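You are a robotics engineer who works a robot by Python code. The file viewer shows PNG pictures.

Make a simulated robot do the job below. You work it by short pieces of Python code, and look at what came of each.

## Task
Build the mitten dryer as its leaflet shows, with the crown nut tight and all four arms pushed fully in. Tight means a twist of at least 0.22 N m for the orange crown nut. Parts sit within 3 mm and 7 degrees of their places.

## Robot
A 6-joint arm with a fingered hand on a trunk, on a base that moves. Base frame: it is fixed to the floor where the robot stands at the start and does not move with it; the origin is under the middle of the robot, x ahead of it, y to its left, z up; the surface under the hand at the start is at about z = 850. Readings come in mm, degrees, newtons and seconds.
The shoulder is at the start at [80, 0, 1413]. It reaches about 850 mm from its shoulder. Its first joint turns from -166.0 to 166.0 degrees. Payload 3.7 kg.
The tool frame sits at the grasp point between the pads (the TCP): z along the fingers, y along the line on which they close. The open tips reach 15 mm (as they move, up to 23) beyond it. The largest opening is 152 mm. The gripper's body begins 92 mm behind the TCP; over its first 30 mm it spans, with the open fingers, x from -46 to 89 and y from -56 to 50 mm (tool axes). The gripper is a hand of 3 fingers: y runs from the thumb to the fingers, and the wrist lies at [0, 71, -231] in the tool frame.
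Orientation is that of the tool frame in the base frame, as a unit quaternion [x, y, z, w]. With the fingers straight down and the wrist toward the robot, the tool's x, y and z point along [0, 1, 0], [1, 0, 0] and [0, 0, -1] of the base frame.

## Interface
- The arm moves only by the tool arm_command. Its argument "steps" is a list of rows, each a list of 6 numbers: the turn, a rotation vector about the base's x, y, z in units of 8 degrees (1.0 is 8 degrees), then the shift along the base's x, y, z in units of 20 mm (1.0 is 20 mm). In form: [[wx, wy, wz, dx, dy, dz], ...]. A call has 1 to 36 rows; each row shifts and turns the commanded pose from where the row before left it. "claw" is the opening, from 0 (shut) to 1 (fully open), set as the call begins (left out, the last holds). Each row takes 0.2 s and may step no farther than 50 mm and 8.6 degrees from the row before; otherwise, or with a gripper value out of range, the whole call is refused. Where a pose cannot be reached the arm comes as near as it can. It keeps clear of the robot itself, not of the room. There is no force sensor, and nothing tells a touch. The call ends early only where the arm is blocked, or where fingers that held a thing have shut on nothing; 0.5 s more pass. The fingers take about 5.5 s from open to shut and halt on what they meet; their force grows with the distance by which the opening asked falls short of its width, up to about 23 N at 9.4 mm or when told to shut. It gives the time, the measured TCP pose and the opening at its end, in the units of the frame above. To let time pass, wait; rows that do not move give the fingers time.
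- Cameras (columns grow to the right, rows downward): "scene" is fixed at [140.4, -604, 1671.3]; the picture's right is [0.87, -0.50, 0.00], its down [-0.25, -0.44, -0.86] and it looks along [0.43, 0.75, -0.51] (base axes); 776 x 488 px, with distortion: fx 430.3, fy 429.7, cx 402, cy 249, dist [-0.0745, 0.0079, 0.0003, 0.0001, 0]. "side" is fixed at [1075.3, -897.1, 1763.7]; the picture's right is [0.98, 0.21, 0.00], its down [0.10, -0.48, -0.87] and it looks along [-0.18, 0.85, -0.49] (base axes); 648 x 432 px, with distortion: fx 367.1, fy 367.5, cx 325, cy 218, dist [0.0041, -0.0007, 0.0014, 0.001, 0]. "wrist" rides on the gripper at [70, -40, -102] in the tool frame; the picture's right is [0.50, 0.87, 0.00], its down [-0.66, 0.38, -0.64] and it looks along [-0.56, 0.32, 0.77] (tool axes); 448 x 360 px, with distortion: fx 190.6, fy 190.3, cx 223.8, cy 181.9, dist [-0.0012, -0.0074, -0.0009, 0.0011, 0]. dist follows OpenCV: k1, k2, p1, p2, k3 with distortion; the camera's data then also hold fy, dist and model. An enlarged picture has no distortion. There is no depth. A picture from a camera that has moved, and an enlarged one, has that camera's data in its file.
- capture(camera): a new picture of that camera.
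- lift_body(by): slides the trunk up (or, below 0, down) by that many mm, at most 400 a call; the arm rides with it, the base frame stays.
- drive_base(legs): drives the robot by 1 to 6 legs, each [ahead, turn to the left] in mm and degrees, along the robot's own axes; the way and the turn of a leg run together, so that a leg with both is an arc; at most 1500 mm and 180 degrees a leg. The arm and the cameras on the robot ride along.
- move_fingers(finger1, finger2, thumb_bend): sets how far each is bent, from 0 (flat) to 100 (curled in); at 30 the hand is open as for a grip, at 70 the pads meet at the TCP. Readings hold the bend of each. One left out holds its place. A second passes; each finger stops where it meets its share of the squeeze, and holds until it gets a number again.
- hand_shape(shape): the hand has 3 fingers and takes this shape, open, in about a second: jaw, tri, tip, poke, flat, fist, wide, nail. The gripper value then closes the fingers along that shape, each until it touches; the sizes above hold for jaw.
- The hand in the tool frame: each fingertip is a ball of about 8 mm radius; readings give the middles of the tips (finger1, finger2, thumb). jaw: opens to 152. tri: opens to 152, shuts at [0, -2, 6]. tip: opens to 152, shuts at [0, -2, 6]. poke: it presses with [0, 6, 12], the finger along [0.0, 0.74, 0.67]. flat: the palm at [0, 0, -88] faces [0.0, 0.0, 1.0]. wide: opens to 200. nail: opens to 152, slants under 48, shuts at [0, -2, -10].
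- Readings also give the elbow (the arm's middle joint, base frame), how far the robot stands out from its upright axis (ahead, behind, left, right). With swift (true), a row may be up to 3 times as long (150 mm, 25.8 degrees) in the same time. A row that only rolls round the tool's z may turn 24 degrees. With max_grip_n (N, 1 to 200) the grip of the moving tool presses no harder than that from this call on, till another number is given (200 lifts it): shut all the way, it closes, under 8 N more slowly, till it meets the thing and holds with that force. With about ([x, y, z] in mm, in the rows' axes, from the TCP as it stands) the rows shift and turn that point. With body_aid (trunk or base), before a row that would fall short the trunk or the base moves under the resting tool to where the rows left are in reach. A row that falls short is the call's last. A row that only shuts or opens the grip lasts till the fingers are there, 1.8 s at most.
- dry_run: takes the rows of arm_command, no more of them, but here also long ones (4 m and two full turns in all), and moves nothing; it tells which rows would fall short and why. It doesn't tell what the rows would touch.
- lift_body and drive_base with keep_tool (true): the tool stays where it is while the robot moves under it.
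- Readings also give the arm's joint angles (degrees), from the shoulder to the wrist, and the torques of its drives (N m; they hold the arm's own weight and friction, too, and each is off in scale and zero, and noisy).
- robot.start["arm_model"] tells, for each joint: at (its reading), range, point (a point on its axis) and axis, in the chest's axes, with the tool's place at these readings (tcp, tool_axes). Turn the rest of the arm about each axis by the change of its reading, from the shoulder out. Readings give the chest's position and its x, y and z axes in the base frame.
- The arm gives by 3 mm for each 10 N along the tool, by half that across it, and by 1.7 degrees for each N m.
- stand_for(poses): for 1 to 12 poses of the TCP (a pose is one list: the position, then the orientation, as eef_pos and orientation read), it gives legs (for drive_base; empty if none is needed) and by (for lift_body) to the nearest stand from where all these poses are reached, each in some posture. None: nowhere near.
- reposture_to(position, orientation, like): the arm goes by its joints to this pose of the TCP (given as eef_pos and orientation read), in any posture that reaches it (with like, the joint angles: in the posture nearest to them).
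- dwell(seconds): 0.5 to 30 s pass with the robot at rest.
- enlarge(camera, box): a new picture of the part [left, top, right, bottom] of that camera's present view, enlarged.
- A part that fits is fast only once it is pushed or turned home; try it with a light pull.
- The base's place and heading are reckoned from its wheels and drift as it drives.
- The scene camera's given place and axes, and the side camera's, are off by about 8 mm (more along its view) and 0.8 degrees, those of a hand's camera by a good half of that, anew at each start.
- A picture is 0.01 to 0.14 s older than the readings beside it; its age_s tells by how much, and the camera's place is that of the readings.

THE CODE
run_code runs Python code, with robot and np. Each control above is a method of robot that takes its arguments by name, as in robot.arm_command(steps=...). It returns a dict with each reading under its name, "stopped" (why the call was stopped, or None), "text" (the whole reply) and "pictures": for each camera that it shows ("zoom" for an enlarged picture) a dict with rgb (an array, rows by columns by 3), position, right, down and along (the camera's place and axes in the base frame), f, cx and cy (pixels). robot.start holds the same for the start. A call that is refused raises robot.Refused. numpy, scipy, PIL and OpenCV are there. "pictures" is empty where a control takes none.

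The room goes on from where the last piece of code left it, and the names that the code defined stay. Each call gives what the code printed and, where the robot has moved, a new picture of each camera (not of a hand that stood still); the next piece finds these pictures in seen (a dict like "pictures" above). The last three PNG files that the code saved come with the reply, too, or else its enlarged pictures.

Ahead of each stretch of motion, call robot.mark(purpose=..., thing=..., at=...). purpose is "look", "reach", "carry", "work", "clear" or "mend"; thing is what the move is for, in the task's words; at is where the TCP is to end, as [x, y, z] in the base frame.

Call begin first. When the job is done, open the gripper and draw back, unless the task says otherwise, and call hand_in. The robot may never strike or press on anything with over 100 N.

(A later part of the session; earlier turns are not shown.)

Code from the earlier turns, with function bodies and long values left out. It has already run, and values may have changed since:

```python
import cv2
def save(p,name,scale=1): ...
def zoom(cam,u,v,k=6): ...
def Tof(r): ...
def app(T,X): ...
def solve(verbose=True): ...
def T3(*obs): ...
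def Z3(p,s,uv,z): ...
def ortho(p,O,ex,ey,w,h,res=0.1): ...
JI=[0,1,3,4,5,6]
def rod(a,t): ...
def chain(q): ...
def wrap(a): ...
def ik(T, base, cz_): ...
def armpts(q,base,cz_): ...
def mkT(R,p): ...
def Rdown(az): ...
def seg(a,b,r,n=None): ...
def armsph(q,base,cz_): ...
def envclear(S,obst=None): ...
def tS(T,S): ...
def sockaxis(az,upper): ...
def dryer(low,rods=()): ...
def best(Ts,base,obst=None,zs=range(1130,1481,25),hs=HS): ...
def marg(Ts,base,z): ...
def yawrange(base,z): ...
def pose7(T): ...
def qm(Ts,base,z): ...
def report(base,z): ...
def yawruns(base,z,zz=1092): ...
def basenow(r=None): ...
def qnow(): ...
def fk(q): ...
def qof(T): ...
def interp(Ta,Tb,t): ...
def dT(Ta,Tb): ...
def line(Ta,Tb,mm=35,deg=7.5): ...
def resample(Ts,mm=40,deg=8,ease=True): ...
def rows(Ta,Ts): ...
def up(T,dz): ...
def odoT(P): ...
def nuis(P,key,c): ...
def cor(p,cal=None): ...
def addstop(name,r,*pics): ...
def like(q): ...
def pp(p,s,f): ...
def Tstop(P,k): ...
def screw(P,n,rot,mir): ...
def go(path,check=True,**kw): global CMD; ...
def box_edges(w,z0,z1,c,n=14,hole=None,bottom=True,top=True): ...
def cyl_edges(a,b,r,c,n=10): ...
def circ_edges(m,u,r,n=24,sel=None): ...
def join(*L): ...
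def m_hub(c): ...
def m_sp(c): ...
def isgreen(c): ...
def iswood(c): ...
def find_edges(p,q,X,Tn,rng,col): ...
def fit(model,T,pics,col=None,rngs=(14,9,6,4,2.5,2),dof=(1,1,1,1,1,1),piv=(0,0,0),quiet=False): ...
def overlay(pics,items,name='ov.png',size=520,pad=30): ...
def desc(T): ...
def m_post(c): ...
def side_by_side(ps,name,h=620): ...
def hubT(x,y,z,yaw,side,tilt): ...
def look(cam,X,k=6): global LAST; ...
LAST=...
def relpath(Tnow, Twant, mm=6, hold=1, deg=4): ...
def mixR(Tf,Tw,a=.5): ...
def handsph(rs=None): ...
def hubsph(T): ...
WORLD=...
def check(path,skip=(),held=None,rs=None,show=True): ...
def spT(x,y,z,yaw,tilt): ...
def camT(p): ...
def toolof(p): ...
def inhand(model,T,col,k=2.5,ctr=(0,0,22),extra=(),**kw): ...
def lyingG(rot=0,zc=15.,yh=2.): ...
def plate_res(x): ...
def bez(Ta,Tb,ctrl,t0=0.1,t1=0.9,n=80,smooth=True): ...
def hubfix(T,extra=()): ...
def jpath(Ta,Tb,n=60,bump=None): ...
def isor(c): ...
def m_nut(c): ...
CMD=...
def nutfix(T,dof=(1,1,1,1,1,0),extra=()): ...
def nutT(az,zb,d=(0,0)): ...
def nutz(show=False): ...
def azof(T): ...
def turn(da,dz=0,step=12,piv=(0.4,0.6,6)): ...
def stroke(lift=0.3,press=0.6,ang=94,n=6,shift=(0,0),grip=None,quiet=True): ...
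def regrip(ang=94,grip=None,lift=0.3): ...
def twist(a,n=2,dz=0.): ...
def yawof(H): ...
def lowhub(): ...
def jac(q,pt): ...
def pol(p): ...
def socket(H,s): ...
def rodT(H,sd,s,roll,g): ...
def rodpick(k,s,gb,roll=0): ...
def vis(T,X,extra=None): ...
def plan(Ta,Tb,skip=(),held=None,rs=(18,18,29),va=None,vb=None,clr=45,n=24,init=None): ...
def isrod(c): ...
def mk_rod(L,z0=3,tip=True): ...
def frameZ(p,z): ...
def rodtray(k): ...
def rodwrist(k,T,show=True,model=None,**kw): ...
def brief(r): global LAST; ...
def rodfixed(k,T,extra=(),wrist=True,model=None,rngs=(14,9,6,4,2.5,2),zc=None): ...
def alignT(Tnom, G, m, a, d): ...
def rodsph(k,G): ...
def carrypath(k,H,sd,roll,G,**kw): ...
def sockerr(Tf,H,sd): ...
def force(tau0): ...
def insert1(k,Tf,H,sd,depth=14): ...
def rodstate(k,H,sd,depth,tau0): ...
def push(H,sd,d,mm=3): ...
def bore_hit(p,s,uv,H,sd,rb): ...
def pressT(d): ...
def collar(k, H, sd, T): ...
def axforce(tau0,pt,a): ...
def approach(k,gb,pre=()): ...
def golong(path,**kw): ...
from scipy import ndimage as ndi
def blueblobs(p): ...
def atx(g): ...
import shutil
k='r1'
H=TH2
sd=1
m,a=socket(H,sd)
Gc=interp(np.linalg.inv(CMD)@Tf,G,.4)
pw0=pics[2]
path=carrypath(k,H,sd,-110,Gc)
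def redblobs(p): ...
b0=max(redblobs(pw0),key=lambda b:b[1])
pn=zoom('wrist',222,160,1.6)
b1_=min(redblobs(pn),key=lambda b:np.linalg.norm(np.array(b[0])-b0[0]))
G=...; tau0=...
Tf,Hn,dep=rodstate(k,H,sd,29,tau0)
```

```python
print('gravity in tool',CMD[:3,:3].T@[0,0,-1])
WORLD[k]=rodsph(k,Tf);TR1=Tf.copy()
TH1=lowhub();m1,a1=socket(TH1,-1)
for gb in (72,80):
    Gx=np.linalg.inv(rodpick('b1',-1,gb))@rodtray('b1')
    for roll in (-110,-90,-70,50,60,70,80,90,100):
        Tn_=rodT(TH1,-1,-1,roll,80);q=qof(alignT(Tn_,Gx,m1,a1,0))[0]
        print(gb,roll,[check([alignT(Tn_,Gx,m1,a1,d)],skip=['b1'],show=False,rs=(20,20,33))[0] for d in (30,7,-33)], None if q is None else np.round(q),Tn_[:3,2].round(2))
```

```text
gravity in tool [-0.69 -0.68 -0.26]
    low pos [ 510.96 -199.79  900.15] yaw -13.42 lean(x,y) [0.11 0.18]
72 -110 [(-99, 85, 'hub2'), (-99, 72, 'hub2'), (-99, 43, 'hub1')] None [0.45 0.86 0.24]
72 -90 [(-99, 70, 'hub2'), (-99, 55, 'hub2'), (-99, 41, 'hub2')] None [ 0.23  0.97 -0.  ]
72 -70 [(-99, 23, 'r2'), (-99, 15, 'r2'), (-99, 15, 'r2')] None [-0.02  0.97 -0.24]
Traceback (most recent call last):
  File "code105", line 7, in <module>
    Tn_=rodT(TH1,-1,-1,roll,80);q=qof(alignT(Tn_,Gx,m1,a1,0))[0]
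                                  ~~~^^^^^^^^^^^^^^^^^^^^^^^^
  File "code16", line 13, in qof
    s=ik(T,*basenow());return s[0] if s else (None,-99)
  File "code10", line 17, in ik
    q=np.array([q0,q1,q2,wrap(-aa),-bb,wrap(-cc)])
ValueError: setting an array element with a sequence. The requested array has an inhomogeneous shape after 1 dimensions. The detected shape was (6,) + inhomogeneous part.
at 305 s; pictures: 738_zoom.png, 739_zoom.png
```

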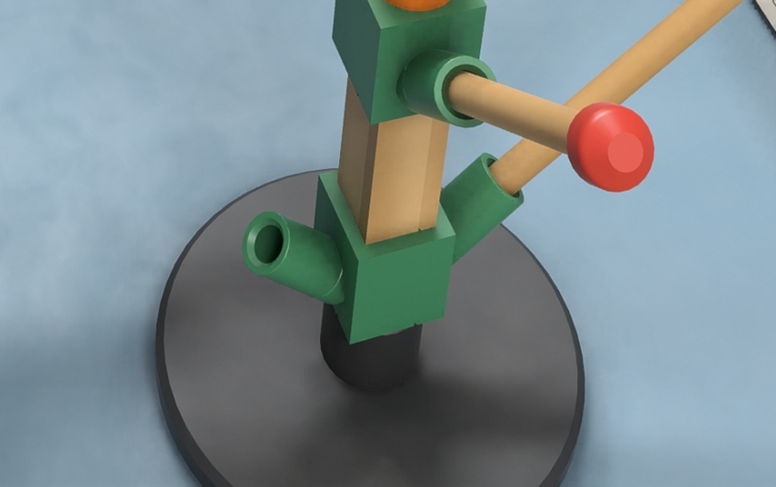

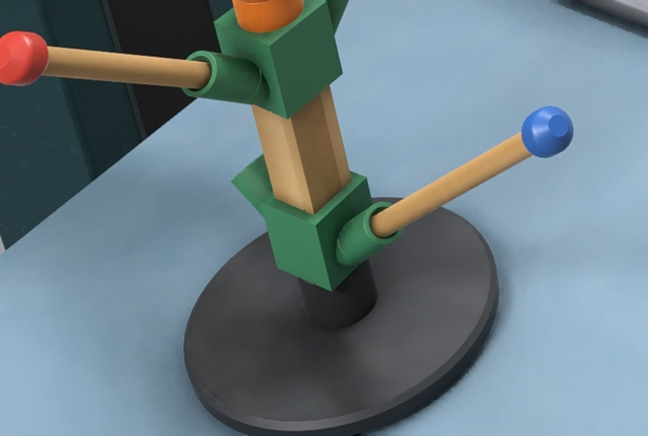

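```python
a1=np.degrees(np.arctan2(35,341.3))
print(qof(CMD)[0].round(1),qnow())
mm_,aa_=socket(TH1,-1)
for gb in (72,80):
    Gx=np.linalg.inv(rodpick('b1',-1,gb))@rodtray('b1')
    for roll in (50,60,70,80,90,100,110):
        Tn_=rodT(TH1,-1,-1,roll,80);q=qof(alignT(Tn_,Gx,mm_,aa_,0))[0]
        print(gb,roll,[check([alignT(Tn_,Gx,mm_,aa_,d)],skip=['b1'],show=False,rs=(20,20,33))[0] for d in (30,7,-33)], None if q is None else np.round(q),Tn_[:3,2].round(2))
```

```text
[ 72.9   6.2  85.2  75.3 -71.6 -39. ] [ 73.    6.   85.5  75.3 -72.  -38.8]
72 50 [(29, 45, 'r1'), (34, 32, 'r1'), (44, 11, 'r1')] [  37.   16.   76.  -90.  -68. -136.] [-0.62 -0.64 -0.45]
72 60 [(37, 62, 'r1'), (42, 48, 'r1'), (50, 19, 'hub2')] [  36.   10.   76. -100.  -62. -128.] [-0.55 -0.76 -0.35]
72 70 [(48, 75, 'nut'), (51, 57, 'hub2'), (47, 26, 'hub2')] [  38.    6.   75. -113.  -57. -117.] [-0.45 -0.86 -0.24]
72 80 [(36, 82, 'nut'), (35, 63, 'hub2'), (32, 35, 'hub2')] [  40.    3.   72. -130.  -55. -102.] [-0.35 -0.93 -0.12]
72 90 [(15, 90, 'hub2'), (15, 72, 'hub2'), (15, 43, 'hub1')] [  45.    2.   66. -149.  -56.  -86.] [-0.23 -0.97  0.  ]
72 100 [(-6, 72, 'env'), (-4, 56, 'env'), (-2, 27, 'env')] [  51.    3.   58. -167.  -63.  -71.] [-0.11 -0.99  0.13]
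72 110 [(-9, 46, 'env'), (-11, 30, 'env'), (-99, 2, 'env')] [ 59.   6.  46. 176. -76. -60.] [ 0.02 -0.97  0.24]
80 50 [(31, 41, 'r1'), (36, 28, 'r1'), (45, 7, 'r1')] [  36.   17.   73.  -90.  -68. -134.] [-0.62 -0.64 -0.45]
80 60 [(39, 58, 'r1'), (44, 43, 'r1'), (48, 14, 'hub2')] [  36.   12.   74. -101.  -62. -126.] [-0.55 -0.76 -0.35]
80 70 [(49, 69, 'nut'), (51, 50, 'hub2'), (45, 21, 'hub2')] [  37.    8.   72. -114.  -58. -115.] [-0.45 -0.86 -0.24]
80 80 [(36, 76, 'hub2'), (34, 57, 'hub2'), (31, 31, 'hub2')] [  40.    5.   69. -130.  -56. -101.] [-0.35 -0.93 -0.12]
80 90 [(15, 83, 'hub2'), (15, 65, 'hub2'), (15, 36, 'hub1')] [  44.    3.   63. -149.  -58.  -85.] [-0.23 -0.97  0.  ]
80 100 [(-5, 66, 'env'), (-3, 50, 'env'), (-2, 22, 'env')] [  50.    4.   54. -167.  -65.  -71.] [-0.11 -0.99  0.13]
80 110 [(-10, 41, 'env'), (-12, 24, 'env'), (-99, -4, 'env')] [ 58.   8.  41. 177. -78. -61.] [ 0.02 -0.97  0.24]
at 305 s; pictures: none, as the robot has not moved
```

```python
Tr,_=rodfixed('b1',rodtray('b1'));print(rodtray('b1')[:3,3],app(Tr,[0,0,113])-app(rodtray('b1'),[0,0,113]))
pre=[up(CMD,dy*CMD[:3,1]-dz*CMD[:3,2]+da*a) for dy,dz,da in ((3,1,1),(5,8,3),(6,20,6),(6,36,10))]
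Tg=rodpick('b1',-1,77);Tp=up(Tg,np.array([0,0,40])+3*Tg[:3,1])
path=pre+resample(plan(pre[-1],Tp),mm=46,deg=8.3)+[up(Tg,np.array([0,0,dz])+dy*Tg[:3,1]) for dz,dy in ((25,3),(12,3),(3,2.5),(0,1),(0,-0.8))]
check(path,rs=(20,20,31));print(len(path),np.array([T[:3,3] for T in path]).round().astype(int).tolist())
print(np.abs(np.array(rows(CMD,path))).max(0), np.linalg.norm(np.array(rows(CMD,path))[:,:3],axis=1).max()*8)
print(robot.dry_run(steps=rows(CMD,path[:36]))['text'])
```

```text
fit [('scene', 120, 138, 0.47), ('side', 128, 136, 0.24)]
fixed tip [550.01 438.38 867.17] dir [-0.262, -0.965, -0.001] in tool [ 244.69 -465.51 -301.43] [37.22 13.14]
[550.37 437.41 867.43] [-0.06  0.89 -0.32]
[(43, 0, 'r1'), (42, 3, 'r1'), (41, 11, 'r1'), (39, 24, 'r1'), (38, 26, 'r1'), (36, 32, 'r1'), (34, 45, 'r1'), (32, 56, 'r1'), (30, 69, 'r1'), (29, 80, 'r1'), (29, 86, 'r1'), (28, 92, 'r1'), (28, 102, 'r1'), (28, 115, 'r1'), (28, 112, 'env'), (28, 109, 'env'), (28, 108, 'env'), (29, 108, 'env'), (29, 110, 'env'), (30, 113, 'env'), (31, 106, 'b1'), (31, 94, 'b1'), (32, 84, 'b1'), (30, 75, 'b1'), (29, 68, 'b1'), (29, 62, 'b1'), (28, 57, 'b1'), (29, 51, 'b1'), (28, 44, 'b1'), (27, 37, 'b1'), (26, 32, 'b1'), (26, 29, 'b1'), (27, 16, 'b1'), (28, 6, 'b1'), (29, 1, 'b1'), (29, -1, 'b1'), (29, -3, 'b1')]
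37 [[523, -125, 1093], [517, -121, 1093], [507, -114, 1093], [494, -104, 1092], [494, -93, 1089], [495, -74, 1084], [497, -50, 1079], [500, -26, 1074], [503, -4, 1069], [507, 17, 1065], [512, 37, 1060], [516, 56, 1055], [520, 74, 1049], [524, 92, 1042], [528, 109, 1036], [531, 125, 1029], [534, 141, 1021], [536, 157, 1014], [537, 172, 1007], [538, 187, 999], [539, 201, 992], [538, 215, 985], [537, 229, 979], [536, 243, 972], [534, 256, 965], [531, 269, 958], [528, 282, 951], [524, 294, 943], [521, 306, 935], [518, 318, 926], [515, 327, 919], [514, 331, 915], [514, 331, 900], [514, 331, 887], [514, 331, 878], [516, 331, 875], [518, 330, 875]]
[0.85 0.22 0.71 0.64 1.23 0.75] 8.21847495139333
every row is in reach
fingertips at the last pose, as now bent (base frame): [[501.0, 317.0, 868.0], [511.0, 348.0, 867.0], [529.0, 327.0, 866.0]]
at 305 s; pictures: scene, wrist, side, ov.png
```

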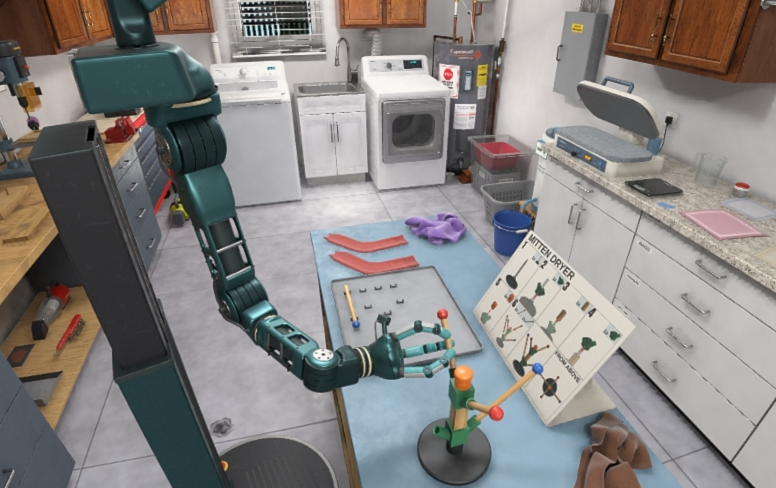

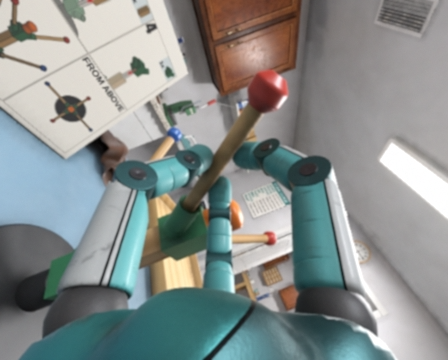

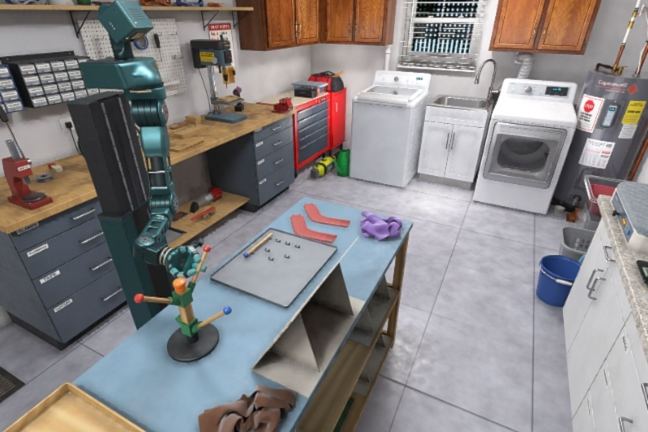

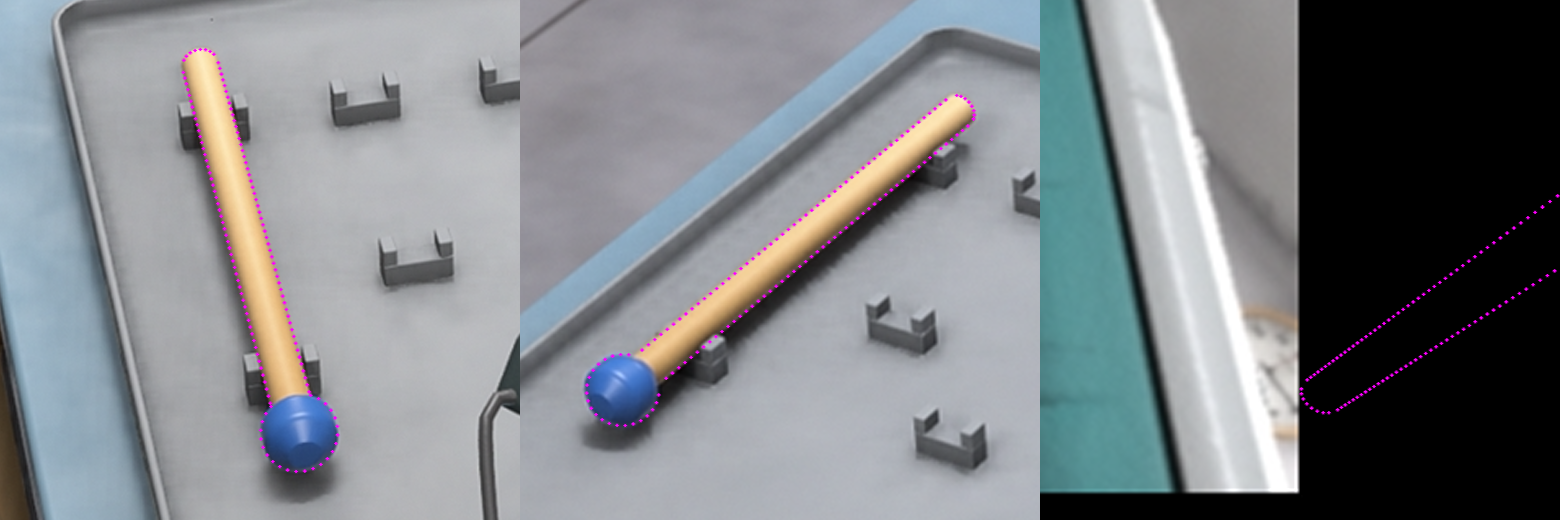

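```python
robot.mark(purpose='clear',thing='second red arm',at=[float(v) for v in path[6][:3,3]])
r=robot.move_fingers(thumb_bend=58);brief(r)
go(path[:7])
TR1,Hn,dep=rodstate('r1',H,sd,29,None);WORLD['r1']=rodsph('r1',TR1)
shutil.copy('ov.png','ov1.png')
k='b1'
assert dep>28
robot.mark(purpose='reach',thing='second blue arm',at=[float(v) for v in path[-1][:3,3]])
go(path[7:])
G,Tw,p=rodwrist(k,rodtray(k),False,rngs=(9,6,4,2.5,2)); Tf,pics=rodfixed(k,rodtray(k))
print(atx(G),atx(np.linalg.inv(Tof(LAST))@Tf),atx(np.linalg.inv(CMD)@Tf))
```

```text
t 306.1  pos [524.8, -126.1, 1089.7] err [-0.6 -1.6 -0.4] [0.3  0.05 0.11] tau [-0.02, 8.27, -1.46, 7.64, 1.18, -0.16, -0.01] tips [[15.2, 8.9, 6.5], [-14.6, 8.5, 7.4], [0.0, -37.0, 7.8]]
t 308.1  pos [495.8, -49.5, 1077.3] err [-0.8  0.1 -1.3] [ 0.35 -0.26 -0.2 ] tau [0.76, 7.19, -0.85, 7.23, 1.3, -0.15, 0.1] tips [[15.2, 8.9, 6.5], [-14.7, 8.9, 5.6], [0.6, -33.8, 7.7]]
hub pos [ 511.23 -199.99 1015.67] yaw 74.35 lean(x,y) [-0.36  0.29]
fit [('scene', 68, 74, 0.2), ('side', 69, 74, 0.03)]
fixed tip [ 517.35 -177.25 1037.32] dir [0.189, 0.705, 0.684] in tool [-129.07   11.08   42.63] [11.57 11.09]
tip out -29.2  side 0.08 up 0.55 | angle side 0.15 up -1.67
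t 314.3  pos [516.7, 330.0, 873.6] err [-0.9 -0.3 -1.1] [ 0.09  0.07 -0.16] tau [1.05, 6.12, -0.67, 7.77, -0.4, 0.52, 0.04] tips [[15.2, 8.9, 6.5], [-14.7, 8.9, 5.6], [0.6, -33.8, 7.7]]
fit [('wrist', 101, 134, 0.24)]
in tool: tip [-110.59   -4.58    6.33] dir [-0.42 -0.51] at x=0 [ 0.   -5.39  5.34]
fit [('scene', 95, 138, 0.25), ('side', 102, 136, 0.24)]
fixed tip [551.24 437.93 867.18] dir [-0.263, -0.965, 0.0] in tool [-112.71   -4.09    5.77] [-0.45 -0.2 ]
[[-18.0, -5.3, 5.5], [0.0, -5.4, 5.3], [18.0, -5.5, 5.2]] [[-18.0, -4.9, 6.4], [0.0, -5.0, 6.4], [18.0, -5.1, 6.3]] [[-18.0, -4.1, 7.5], [0.0, -4.2, 7.5], [18.0, -4.2, 7.5]]
at 314 s; pictures: scene, wrist, side, ov1.png, ov.png
```

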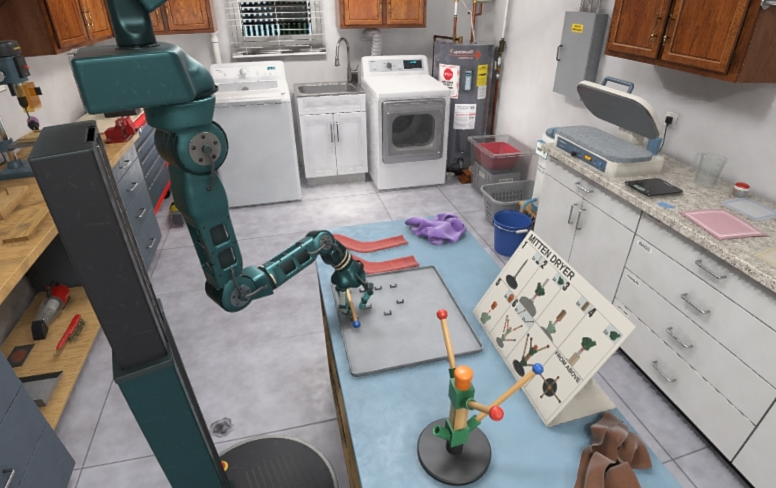

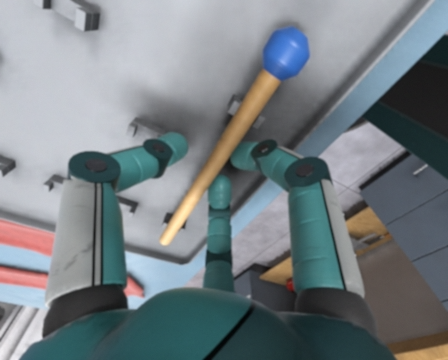

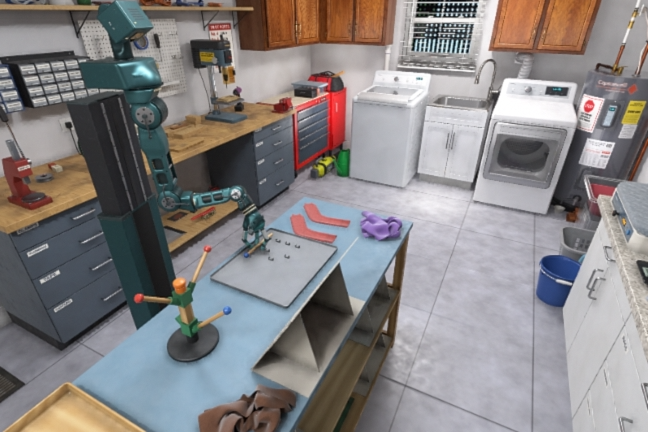

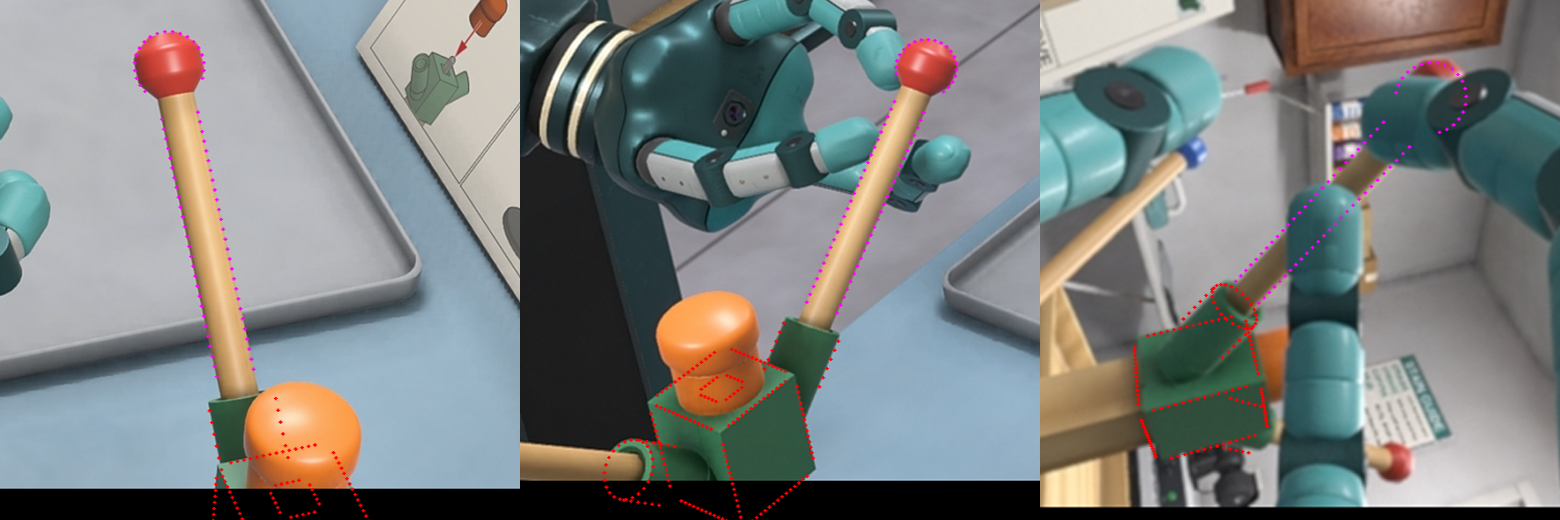

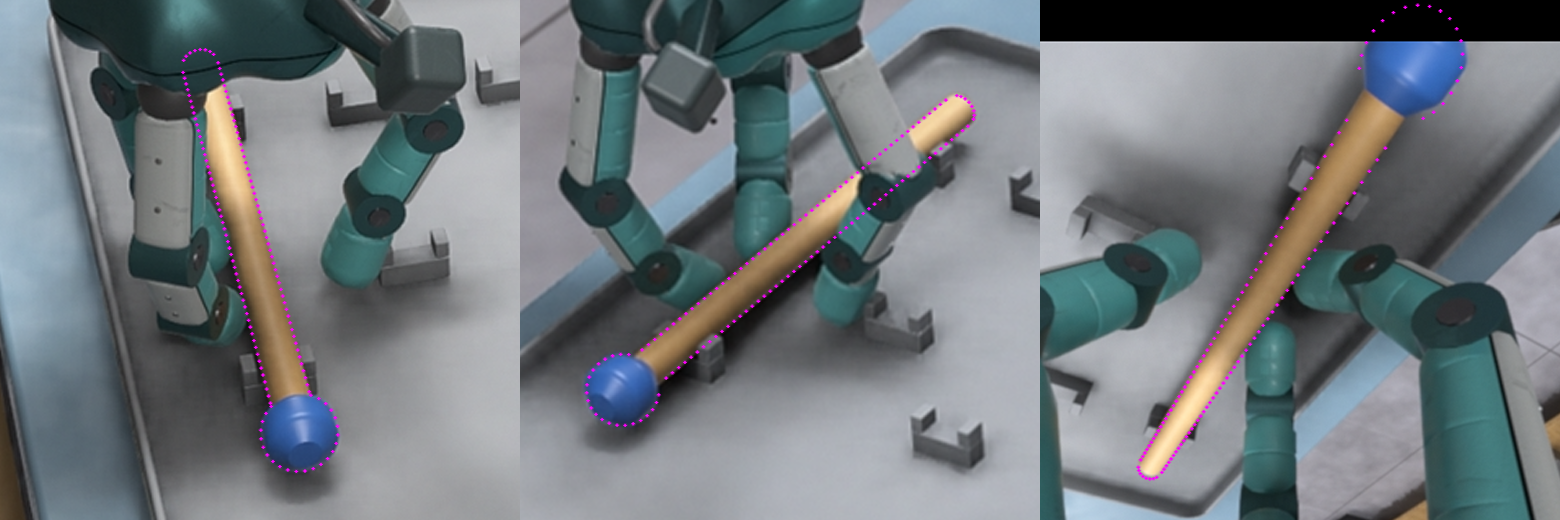

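```python
TH1=lowhub();H=TH1;sd=-1;m,a=socket(H,sd)
r=robot.move_fingers(thumb_bend=68.7);brief(r)
robot.mark(purpose='carry',thing='second blue arm',at=[float(v) for v in rodT(TH1,-1,-1,70,119)[:3,3]])
go([CMD,up(CMD,2),up(CMD,6),up(CMD,12)])
G0=np.linalg.inv(up(CMD,-12))@Tf;G0[1,3]+=1
G,Tw,p=rodwrist(k,Tof(LAST)@G0,False,rngs=(9,6,4,2.5,2)); Tf,pics=rodfixed(k,Tof(LAST)@G0)
print(atx(G),atx(np.linalg.inv(Tof(LAST))@Tf),atx(np.linalg.inv(CMD)@Tf))
Gw0=G; Gc=interp(np.linalg.inv(CMD)@Tf,G,.3);pw0=zoom('wrist',260,100,2)
path=carrypath(k,H,sd,70,Gc)
print([app(T@Gc,[0,0,0]).round().astype(int).tolist() for T in path])
print([app(T@Gc,[0,0,189]).round().astype(int).tolist() for T in path])
```

```text
low pos [ 510.95 -199.8   900.11] yaw -13.39 lean(x,y) [0.12 0.19]
t 315.6  pos [517.4, 330.8, 873.1] err [-0.2  0.5 -1.6] [ 0.09  0.07 -0.16] tau [0.6, 6.61, -1.0, 7.08, 0.05, 0.2, 0.05] tips [[17.0, 10.8, 5.8], [-16.2, 9.6, 6.5], [-0.2, -14.0, 6.7]]
t 316.9  pos [517.2, 331.4, 885.3] err [-0.4  1.1 -1.4] [ 0.18  0.14 -0.32] tau [0.0, 6.41, -0.65, 7.82, -0.44, 0.47, 0.02] tips [[18.4, 10.0, 7.2], [-15.9, 9.9, 7.3], [-0.2, -14.0, 6.7]]
fit [('wrist', 105, 134, 0.24)]
in tool: tip [-117.35   -3.76    9.77] dir [ 0.5  -2.55] at x=0 [ 0.   -2.74  4.55]
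fit [('scene', 90, 138, 0.27), ('side', 95, 136, 0.24)]
fixed tip [551.66 437.6  879.83] dir [-0.289, -0.957, 0.01] in tool [-112.82   -4.99    6.84] [ 1.08 -0.72]
[[-18.0, -2.9, 5.3], [0.0, -2.7, 4.5], [18.0, -2.6, 3.7]] [[-18.0, -2.7, 4.6], [0.0, -2.3, 4.4], [18.0, -2.0, 4.2]] [[-18.0, -2.0, 6.0], [0.0, -1.6, 5.8], [18.0, -1.1, 5.6]]
[(27, 46, 'env'), (26, 47, 'env'), (26, 46, 'env'), (25, 45, 'env'), (25, 45, 'env'), (25, 46, 'env'), (25, 49, 'env'), (26, 53, 'env'), (27, 61, 'env'), (30, 70, 'env'), (33, 81, 'env'), (37, 92, 'r1'), (42, 46, 'hub1'), (46, 22, 'hub1'), (46, 20, 'hub1'), (47, 10, 'hub1'), (48, 2, 'hub1'), (49, -2, 'hub1'), (49, -3, 'hub1')]
19 [[517, 328, 901], [511, 299, 909], [504, 259, 919], [495, 220, 927], [486, 181, 936], [476, 142, 945], [464, 104, 955], [451, 66, 966], [437, 30, 978], [422, -6, 991], [407, -42, 1005], [393, -78, 1018], [381, -116, 1030], [374, -144, 1039], [370, -160, 1044], [377, -161, 1037], [383, -163, 1032], [385, -163, 1029], [386, -164, 1028]]
[[552, 437, 893], [551, 405, 893], [551, 360, 892], [550, 314, 891], [547, 266, 890], [543, 217, 890], [536, 168, 893], [527, 118, 898], [515, 69, 905], [502, 19, 914], [487, -31, 925], [473, -80, 936], [460, -130, 949], [451, -166, 958], [447, -184, 963], [454, -186, 956], [459, -187, 951], [462, -188, 948], [463, -188, 947]]
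[[497, 256, 898], [488, 227, 911], [476, 190, 927], [463, 154, 943], [449, 120, 958], [435, 86, 974], [419, 55, 990], [403, 25, 1006], [386, -4, 1022], [369, -31, 1039], [353, -59, 1055], [339, -87, 1070], [328, -116, 1083], [321, -140, 1092], [317, -153, 1097], [324, -155, 1090], [330, -156, 1084], [332, -157, 1082], [333, -157, 1081]]
at 317 s; pictures: scene, wrist, side, ov.png
```

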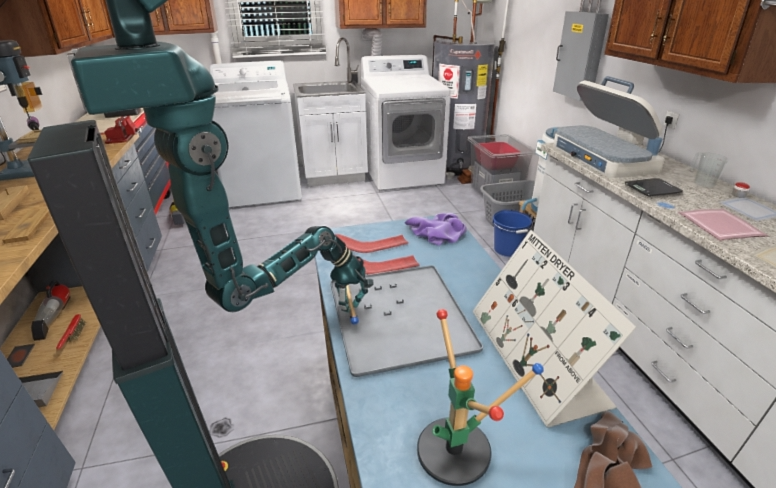

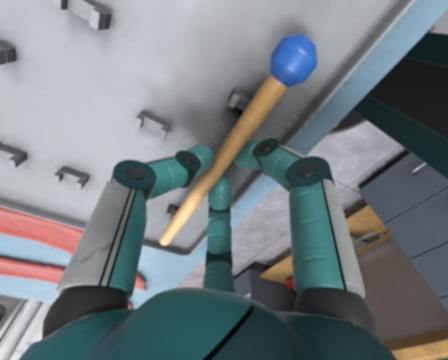

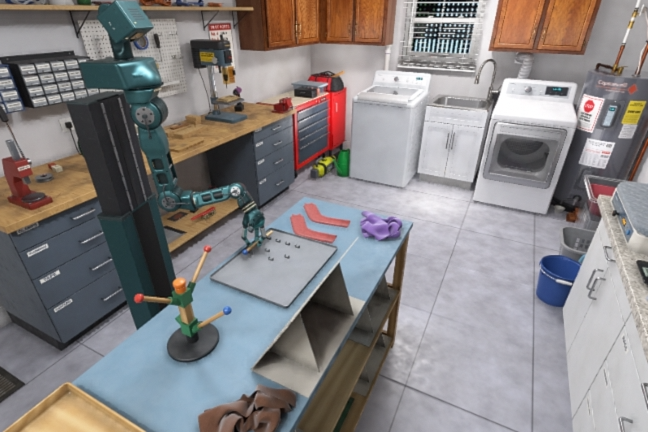

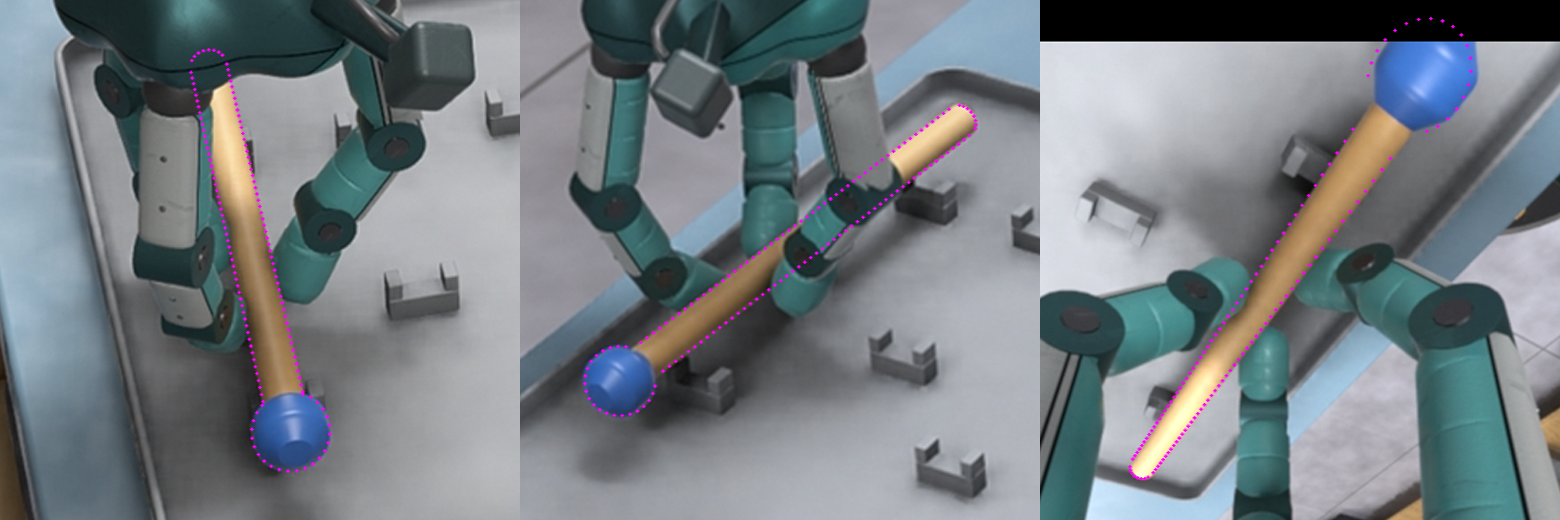

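```python
Gc=interp(np.linalg.inv(CMD)@Tf,np.linalg.inv(Tof(LAST))@Tf,.5)
Tn_=rodT(H,sd,-1,72,80);Tq=alignT(Tn_,Gc,m,a,32)
pl=plan(up(CMD,np.array([0,-10,20.])),Tq,skip=[k],held=rodsph(k,Gc),rs=(21,21,12))
path=[up(CMD,np.array([0,-2,9.]))]
path+=resample(path+pl,mm=32,deg=8.3)+[alignT(Tn_,Gc,m,a,d_) for d_ in (22,13,8,7)]
check(path,skip=[k],held=rodsph(k,Gc));print(len(path),np.array([T[:3,3] for T in path]).round().astype(int).tolist())
t_=robot.dry_run(steps=rows(CMD,path))['text'];print(t_);assert 'every row' in t_
go(path[:6])
b0=max(blueblobs(pw0),key=lambda b:b[1]);pn=zoom('wrist',260,100,2);b1_=min(blueblobs(pn),key=lambda b:np.linalg.norm(np.array(b[0])-b0[0]));print(b0,b1_)
if np.linalg.norm(np.array(b0[0])-b1_[0])<4 and abs(b1_[1]/b0[1]-1)<.05:
    golong(path[6:])
    Tf,pics=rodfixed(k,Tof(LAST)@Gc,extra=[(m_hub,H)],zc=85); sockerr(Tf,H,sd); tau0=np.array(LAST['joint torques'])[JI]
    G,Tw,p=rodwrist(k,Tof(LAST)@Gc,False,rngs=(9,6,4,2.5,2));print(atx(G))
    pz=[look('scene',m,14),look('side',m,14),look('wrist',m,6)]
    save(np.hstack([cv2.resize(p['rgb'],(int(p['rgb'].shape[1]*400/p['rgb'].shape[0]),400)) for p in pz]),'a.png')
```

```text
[(27, 40, 'env'), (25, 50, 'env'), (24, 53, 'env'), (24, 51, 'env'), (24, 49, 'env'), (24, 46, 'env'), (24, 45, 'env'), (24, 45, 'env'), (25, 46, 'env'), (25, 48, 'env'), (26, 53, 'env'), (28, 58, 'env'), (30, 65, 'env'), (32, 73, 'env'), (35, 82, 'env'), (38, 91, 'env'), (42, 67, 'hub1'), (46, 37, 'hub1'), (46, 23, 'hub1'), (46, 22, 'hub1'), (47, 12, 'hub1'), (48, 3, 'hub1'), (49, -2, 'hub1'), (49, -3, 'hub1')]
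24 [[518, 328, 896], [518, 321, 906], [513, 299, 911], [507, 269, 917], [500, 240, 923], [493, 210, 928], [486, 180, 934], [478, 151, 940], [470, 122, 947], [460, 93, 955], [450, 65, 964], [439, 38, 973], [427, 11, 984], [416, -16, 994], [404, -43, 1005], [394, -70, 1015], [384, -98, 1025], [377, -127, 1034], [372, -148, 1041], [370, -160, 1044], [377, -162, 1037], [383, -163, 1031], [386, -164, 1027], [387, -164, 1026]]
every row is in reach
fingertips at the last pose, as now bent (base frame): [[366.0, -163.0, 1030.0], [389.0, -168.0, 1006.0], [392.0, -177.0, 1033.0]]
t 318.6  pos [494.0, 210.6, 927.0] err [ 0.6  0.8 -1.4] [ 0.47  0.18 -0.22] tau [-0.39, 5.03, -0.71, 7.14, -0.83, 0.26, 0.09] tips [[18.1, 10.2, 8.0], [-17.1, 9.8, 5.9], [-0.1, -13.3, 7.5]]
([288.6, 101.6], 7296) ([288.2, 101.0], 7007)
t 322.7  pos [387.3, -165.9, 1025.2] err [ 0.3 -1.7 -1.1] [ 0.01 -0.34  0.01] tau [0.27, 8.14, -1.0, 8.21, -1.05, -0.43, -0.09] tips [[18.1, 10.2, 8.0], [-17.1, 9.8, 5.9], [-0.1, -13.3, 7.5]]
fit [('scene', 116, 136, 0.22), ('side', 105, 134, 0.27)]
fixed tip [ 466.55 -182.83  947.5 ] dir [-0.709, 0.121, 0.694] in tool [-114.22   -3.75   -1.55] [1.1  2.08]
tip out 5.7  side 6.05 up 1.91 | angle side -2.82 up -1.03
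fit [('wrist', 107, 134, 0.24)]
in tool: tip [-110.7    -4.45    0.43] dir [1.22 1.8 ] at x=0 [ 0.   -2.1   3.91]
[[-18.0, -2.5, 3.3], [0.0, -2.1, 3.9], [18.0, -1.7, 4.5]]
at 323 s; pictures: scene, wrist, side, ov.png, a.png
```

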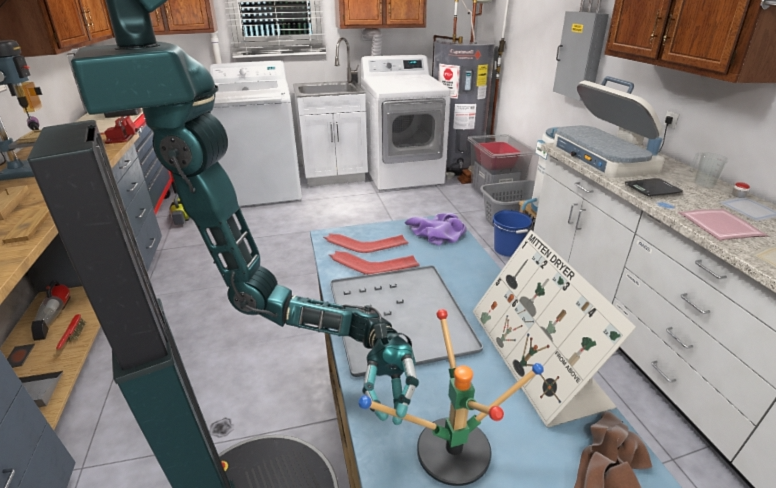

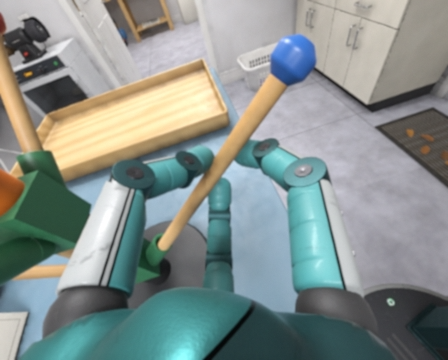

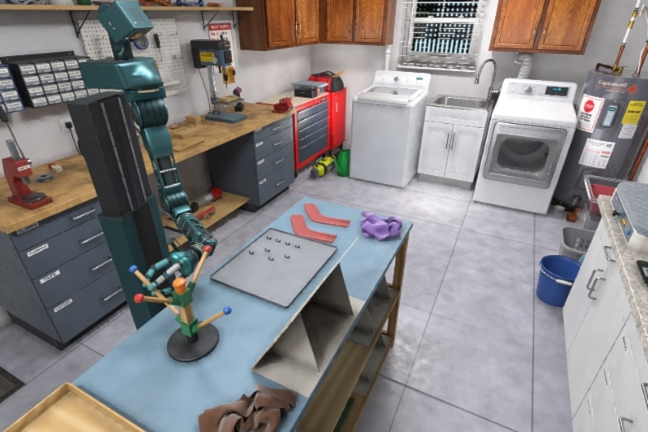

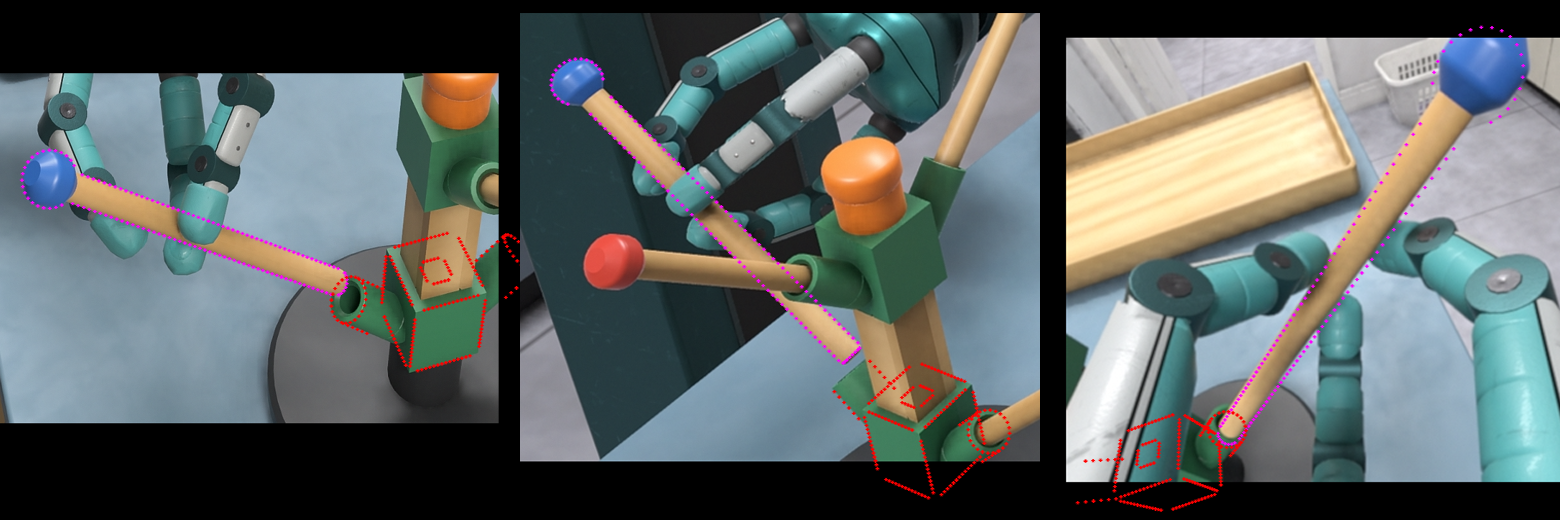

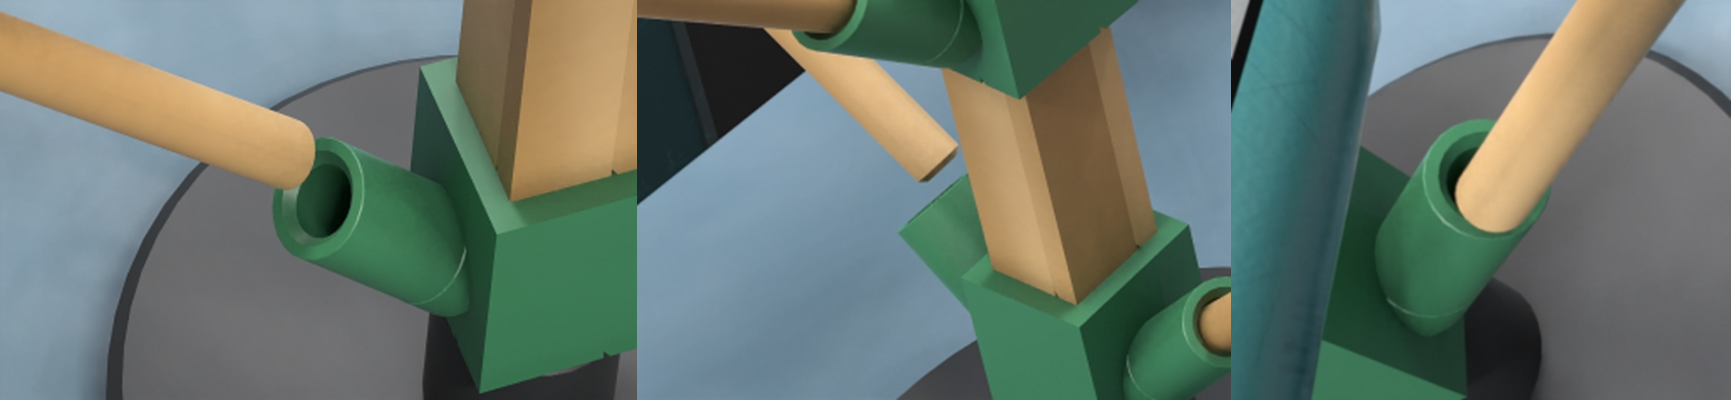

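```python
Gc=np.linalg.inv(CMD)@Tf;Ta_=alignT(CMD,Gc,m,a,4.5)
go([interp(CMD,Ta_,.55),Ta_])
Tf,pics=rodfixed(k,CMD@Gc,extra=[(m_hub,H)],zc=85,rngs=(9,6,4,2.5,2)); sockerr(Tf,H,sd); tau0=np.array(LAST['joint torques'])[JI]
d_=Tf[:3,3]-m
if np.linalg.norm(d_-(d_@a)*a)<2:
    robot.mark(purpose='work',thing='second blue arm',at=[float(v) for v in CMD[:3,3]-36*a])
    insert1(k,Tf,H,sd,16); Tf,Hn,dep=rodstate(k,H,sd,16,tau0)
```

```text
t 323.6  pos [388.4, -166.4, 1025.4] err [ 0.6 -1.5 -0.1] [-0.11 -0.18 -0.08] tau [0.4, 9.48, -0.56, 7.83, -1.1, -0.44, -0.15] tips [[18.1, 10.2, 8.0], [-17.1, 9.8, 5.9], [-0.1, -13.3, 7.5]]
fit [('scene', 115, 136, 0.25), ('side', 108, 134, 0.28)]
fixed tip [ 465.   -188.98  945.52] dir [-0.683, 0.17, 0.71] in tool [-113.22   -3.82   -2.08] [1.03 2.13]
tip out 4.3  side -0.28 up 0.44 | angle side 0.27 up 0.17
t 326.1  pos [401.8, -167.7, 1009.2] err [ 0.7  0.7 -1.4] [-0.15 -0.05 -0.15] tau [1.44, 9.76, -0.73, 7.69, -1.17, -0.57, -0.05] tips [[18.0, 11.5, 8.4], [-17.1, 9.8, 5.9], [0.8, -13.3, 6.1]]
hub pos [ 510.8  -199.31  899.97] yaw -13.82 lean(x,y) [0.15 0.11]
fit [('scene', 99, 116, 0.21), ('side', 90, 113, 0.25)]
fixed tip [ 478.51 -191.67  931.21] dir [-0.694, 0.174, 0.699] in tool [-114.09   -6.06   -2.85] [2.   2.11]
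tip out -15.6  side -0.38 up 0.32 | angle side 0.10 up -0.80
force [-1.1 -2.4 -0.3] push -0.2
at 326 s; pictures: scene, wrist, side, ov.png
```

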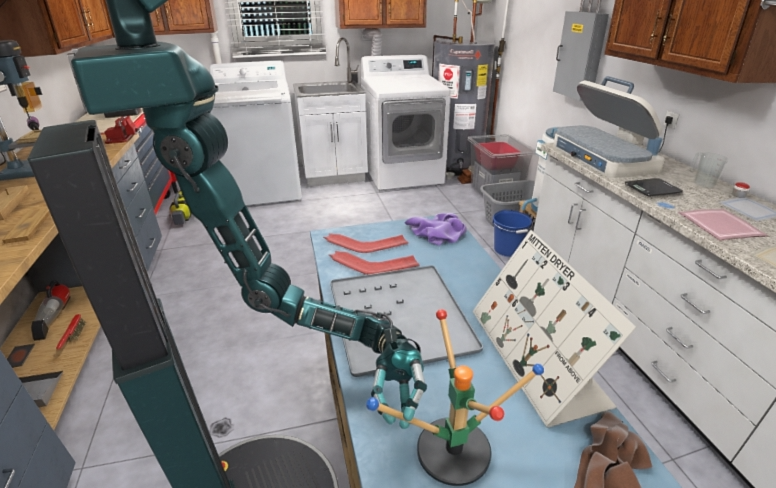

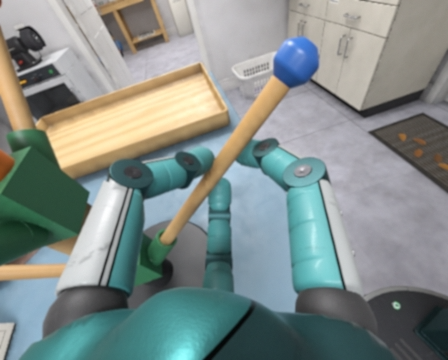

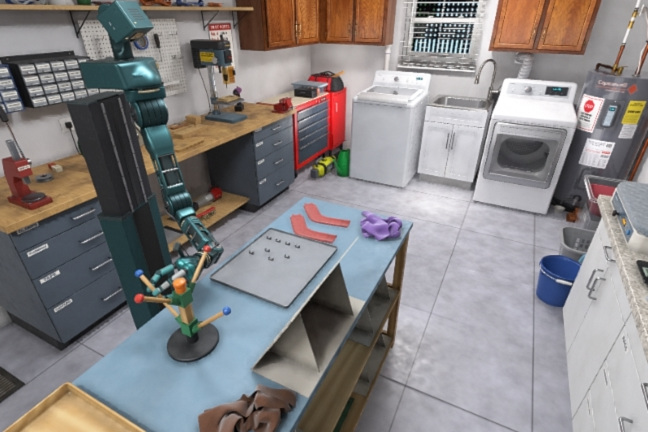

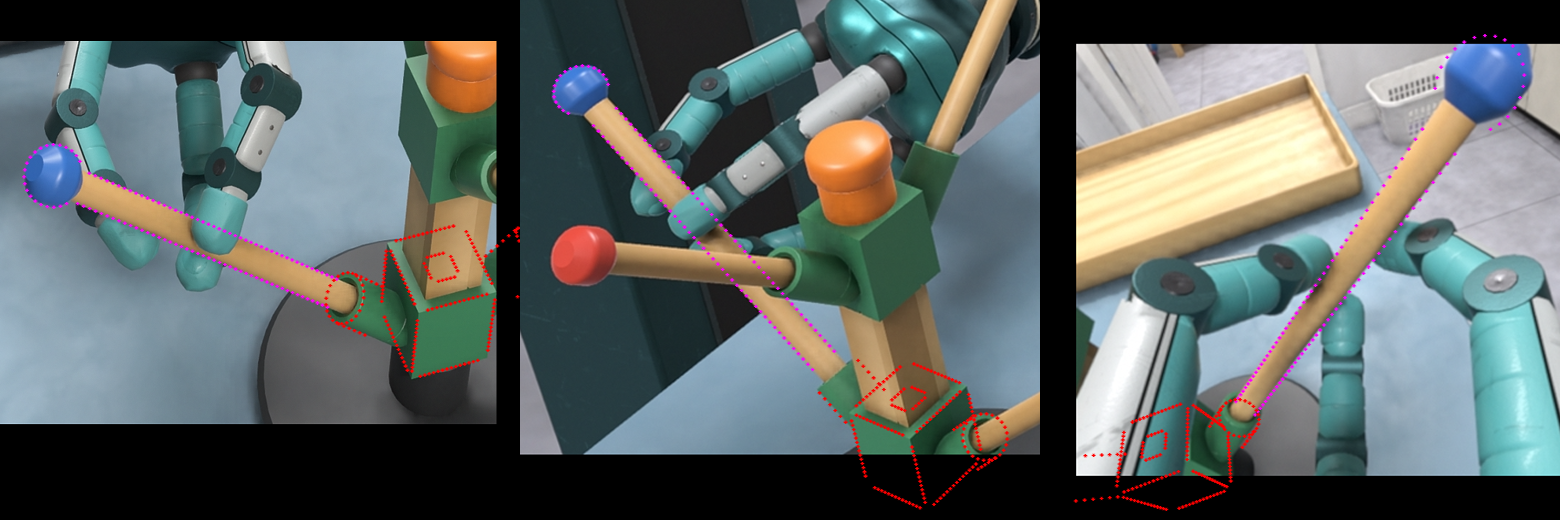

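```python
push(H,sd,16.5); Tf,Hn,dep=rodstate(k,H,sd,29,tau0);print('gravity in tool',CMD[:3,:3].T@[0,0,-1])
```

```text
t 327.8  pos [411.7, -173.1, 999.0] err [-0.8 -2.   0.1] [-0.26  0.03 -0.28] tau [-0.36, 11.24, -0.68, 7.68, -0.89, -0.06, 0.04] tips [[17.9, 9.7, 8.4], [-16.5, 8.7, 5.9], [0.2, -13.9, 6.1]]
hub pos [ 510.72 -199.57  899.96] yaw -13.15 lean(x,y) [0.19 0.15]
fit [('scene', 89, 108, 0.22), ('side', 85, 106, 0.27)]
fixed tip [ 488.09 -195.36  921.98] dir [-0.681, 0.193, 0.707] in tool [-110.81   -4.65   -2.26] [1.82 0.78]
tip out -29.4  side -1.13 up 1.02 | angle side 1.78 up -0.15
force [ 2.2 -1.4 -0.6] push 2.1
gravity in tool [-0.73  0.66  0.19]
at 328 s; pictures: scene, wrist, side, ov.png
```

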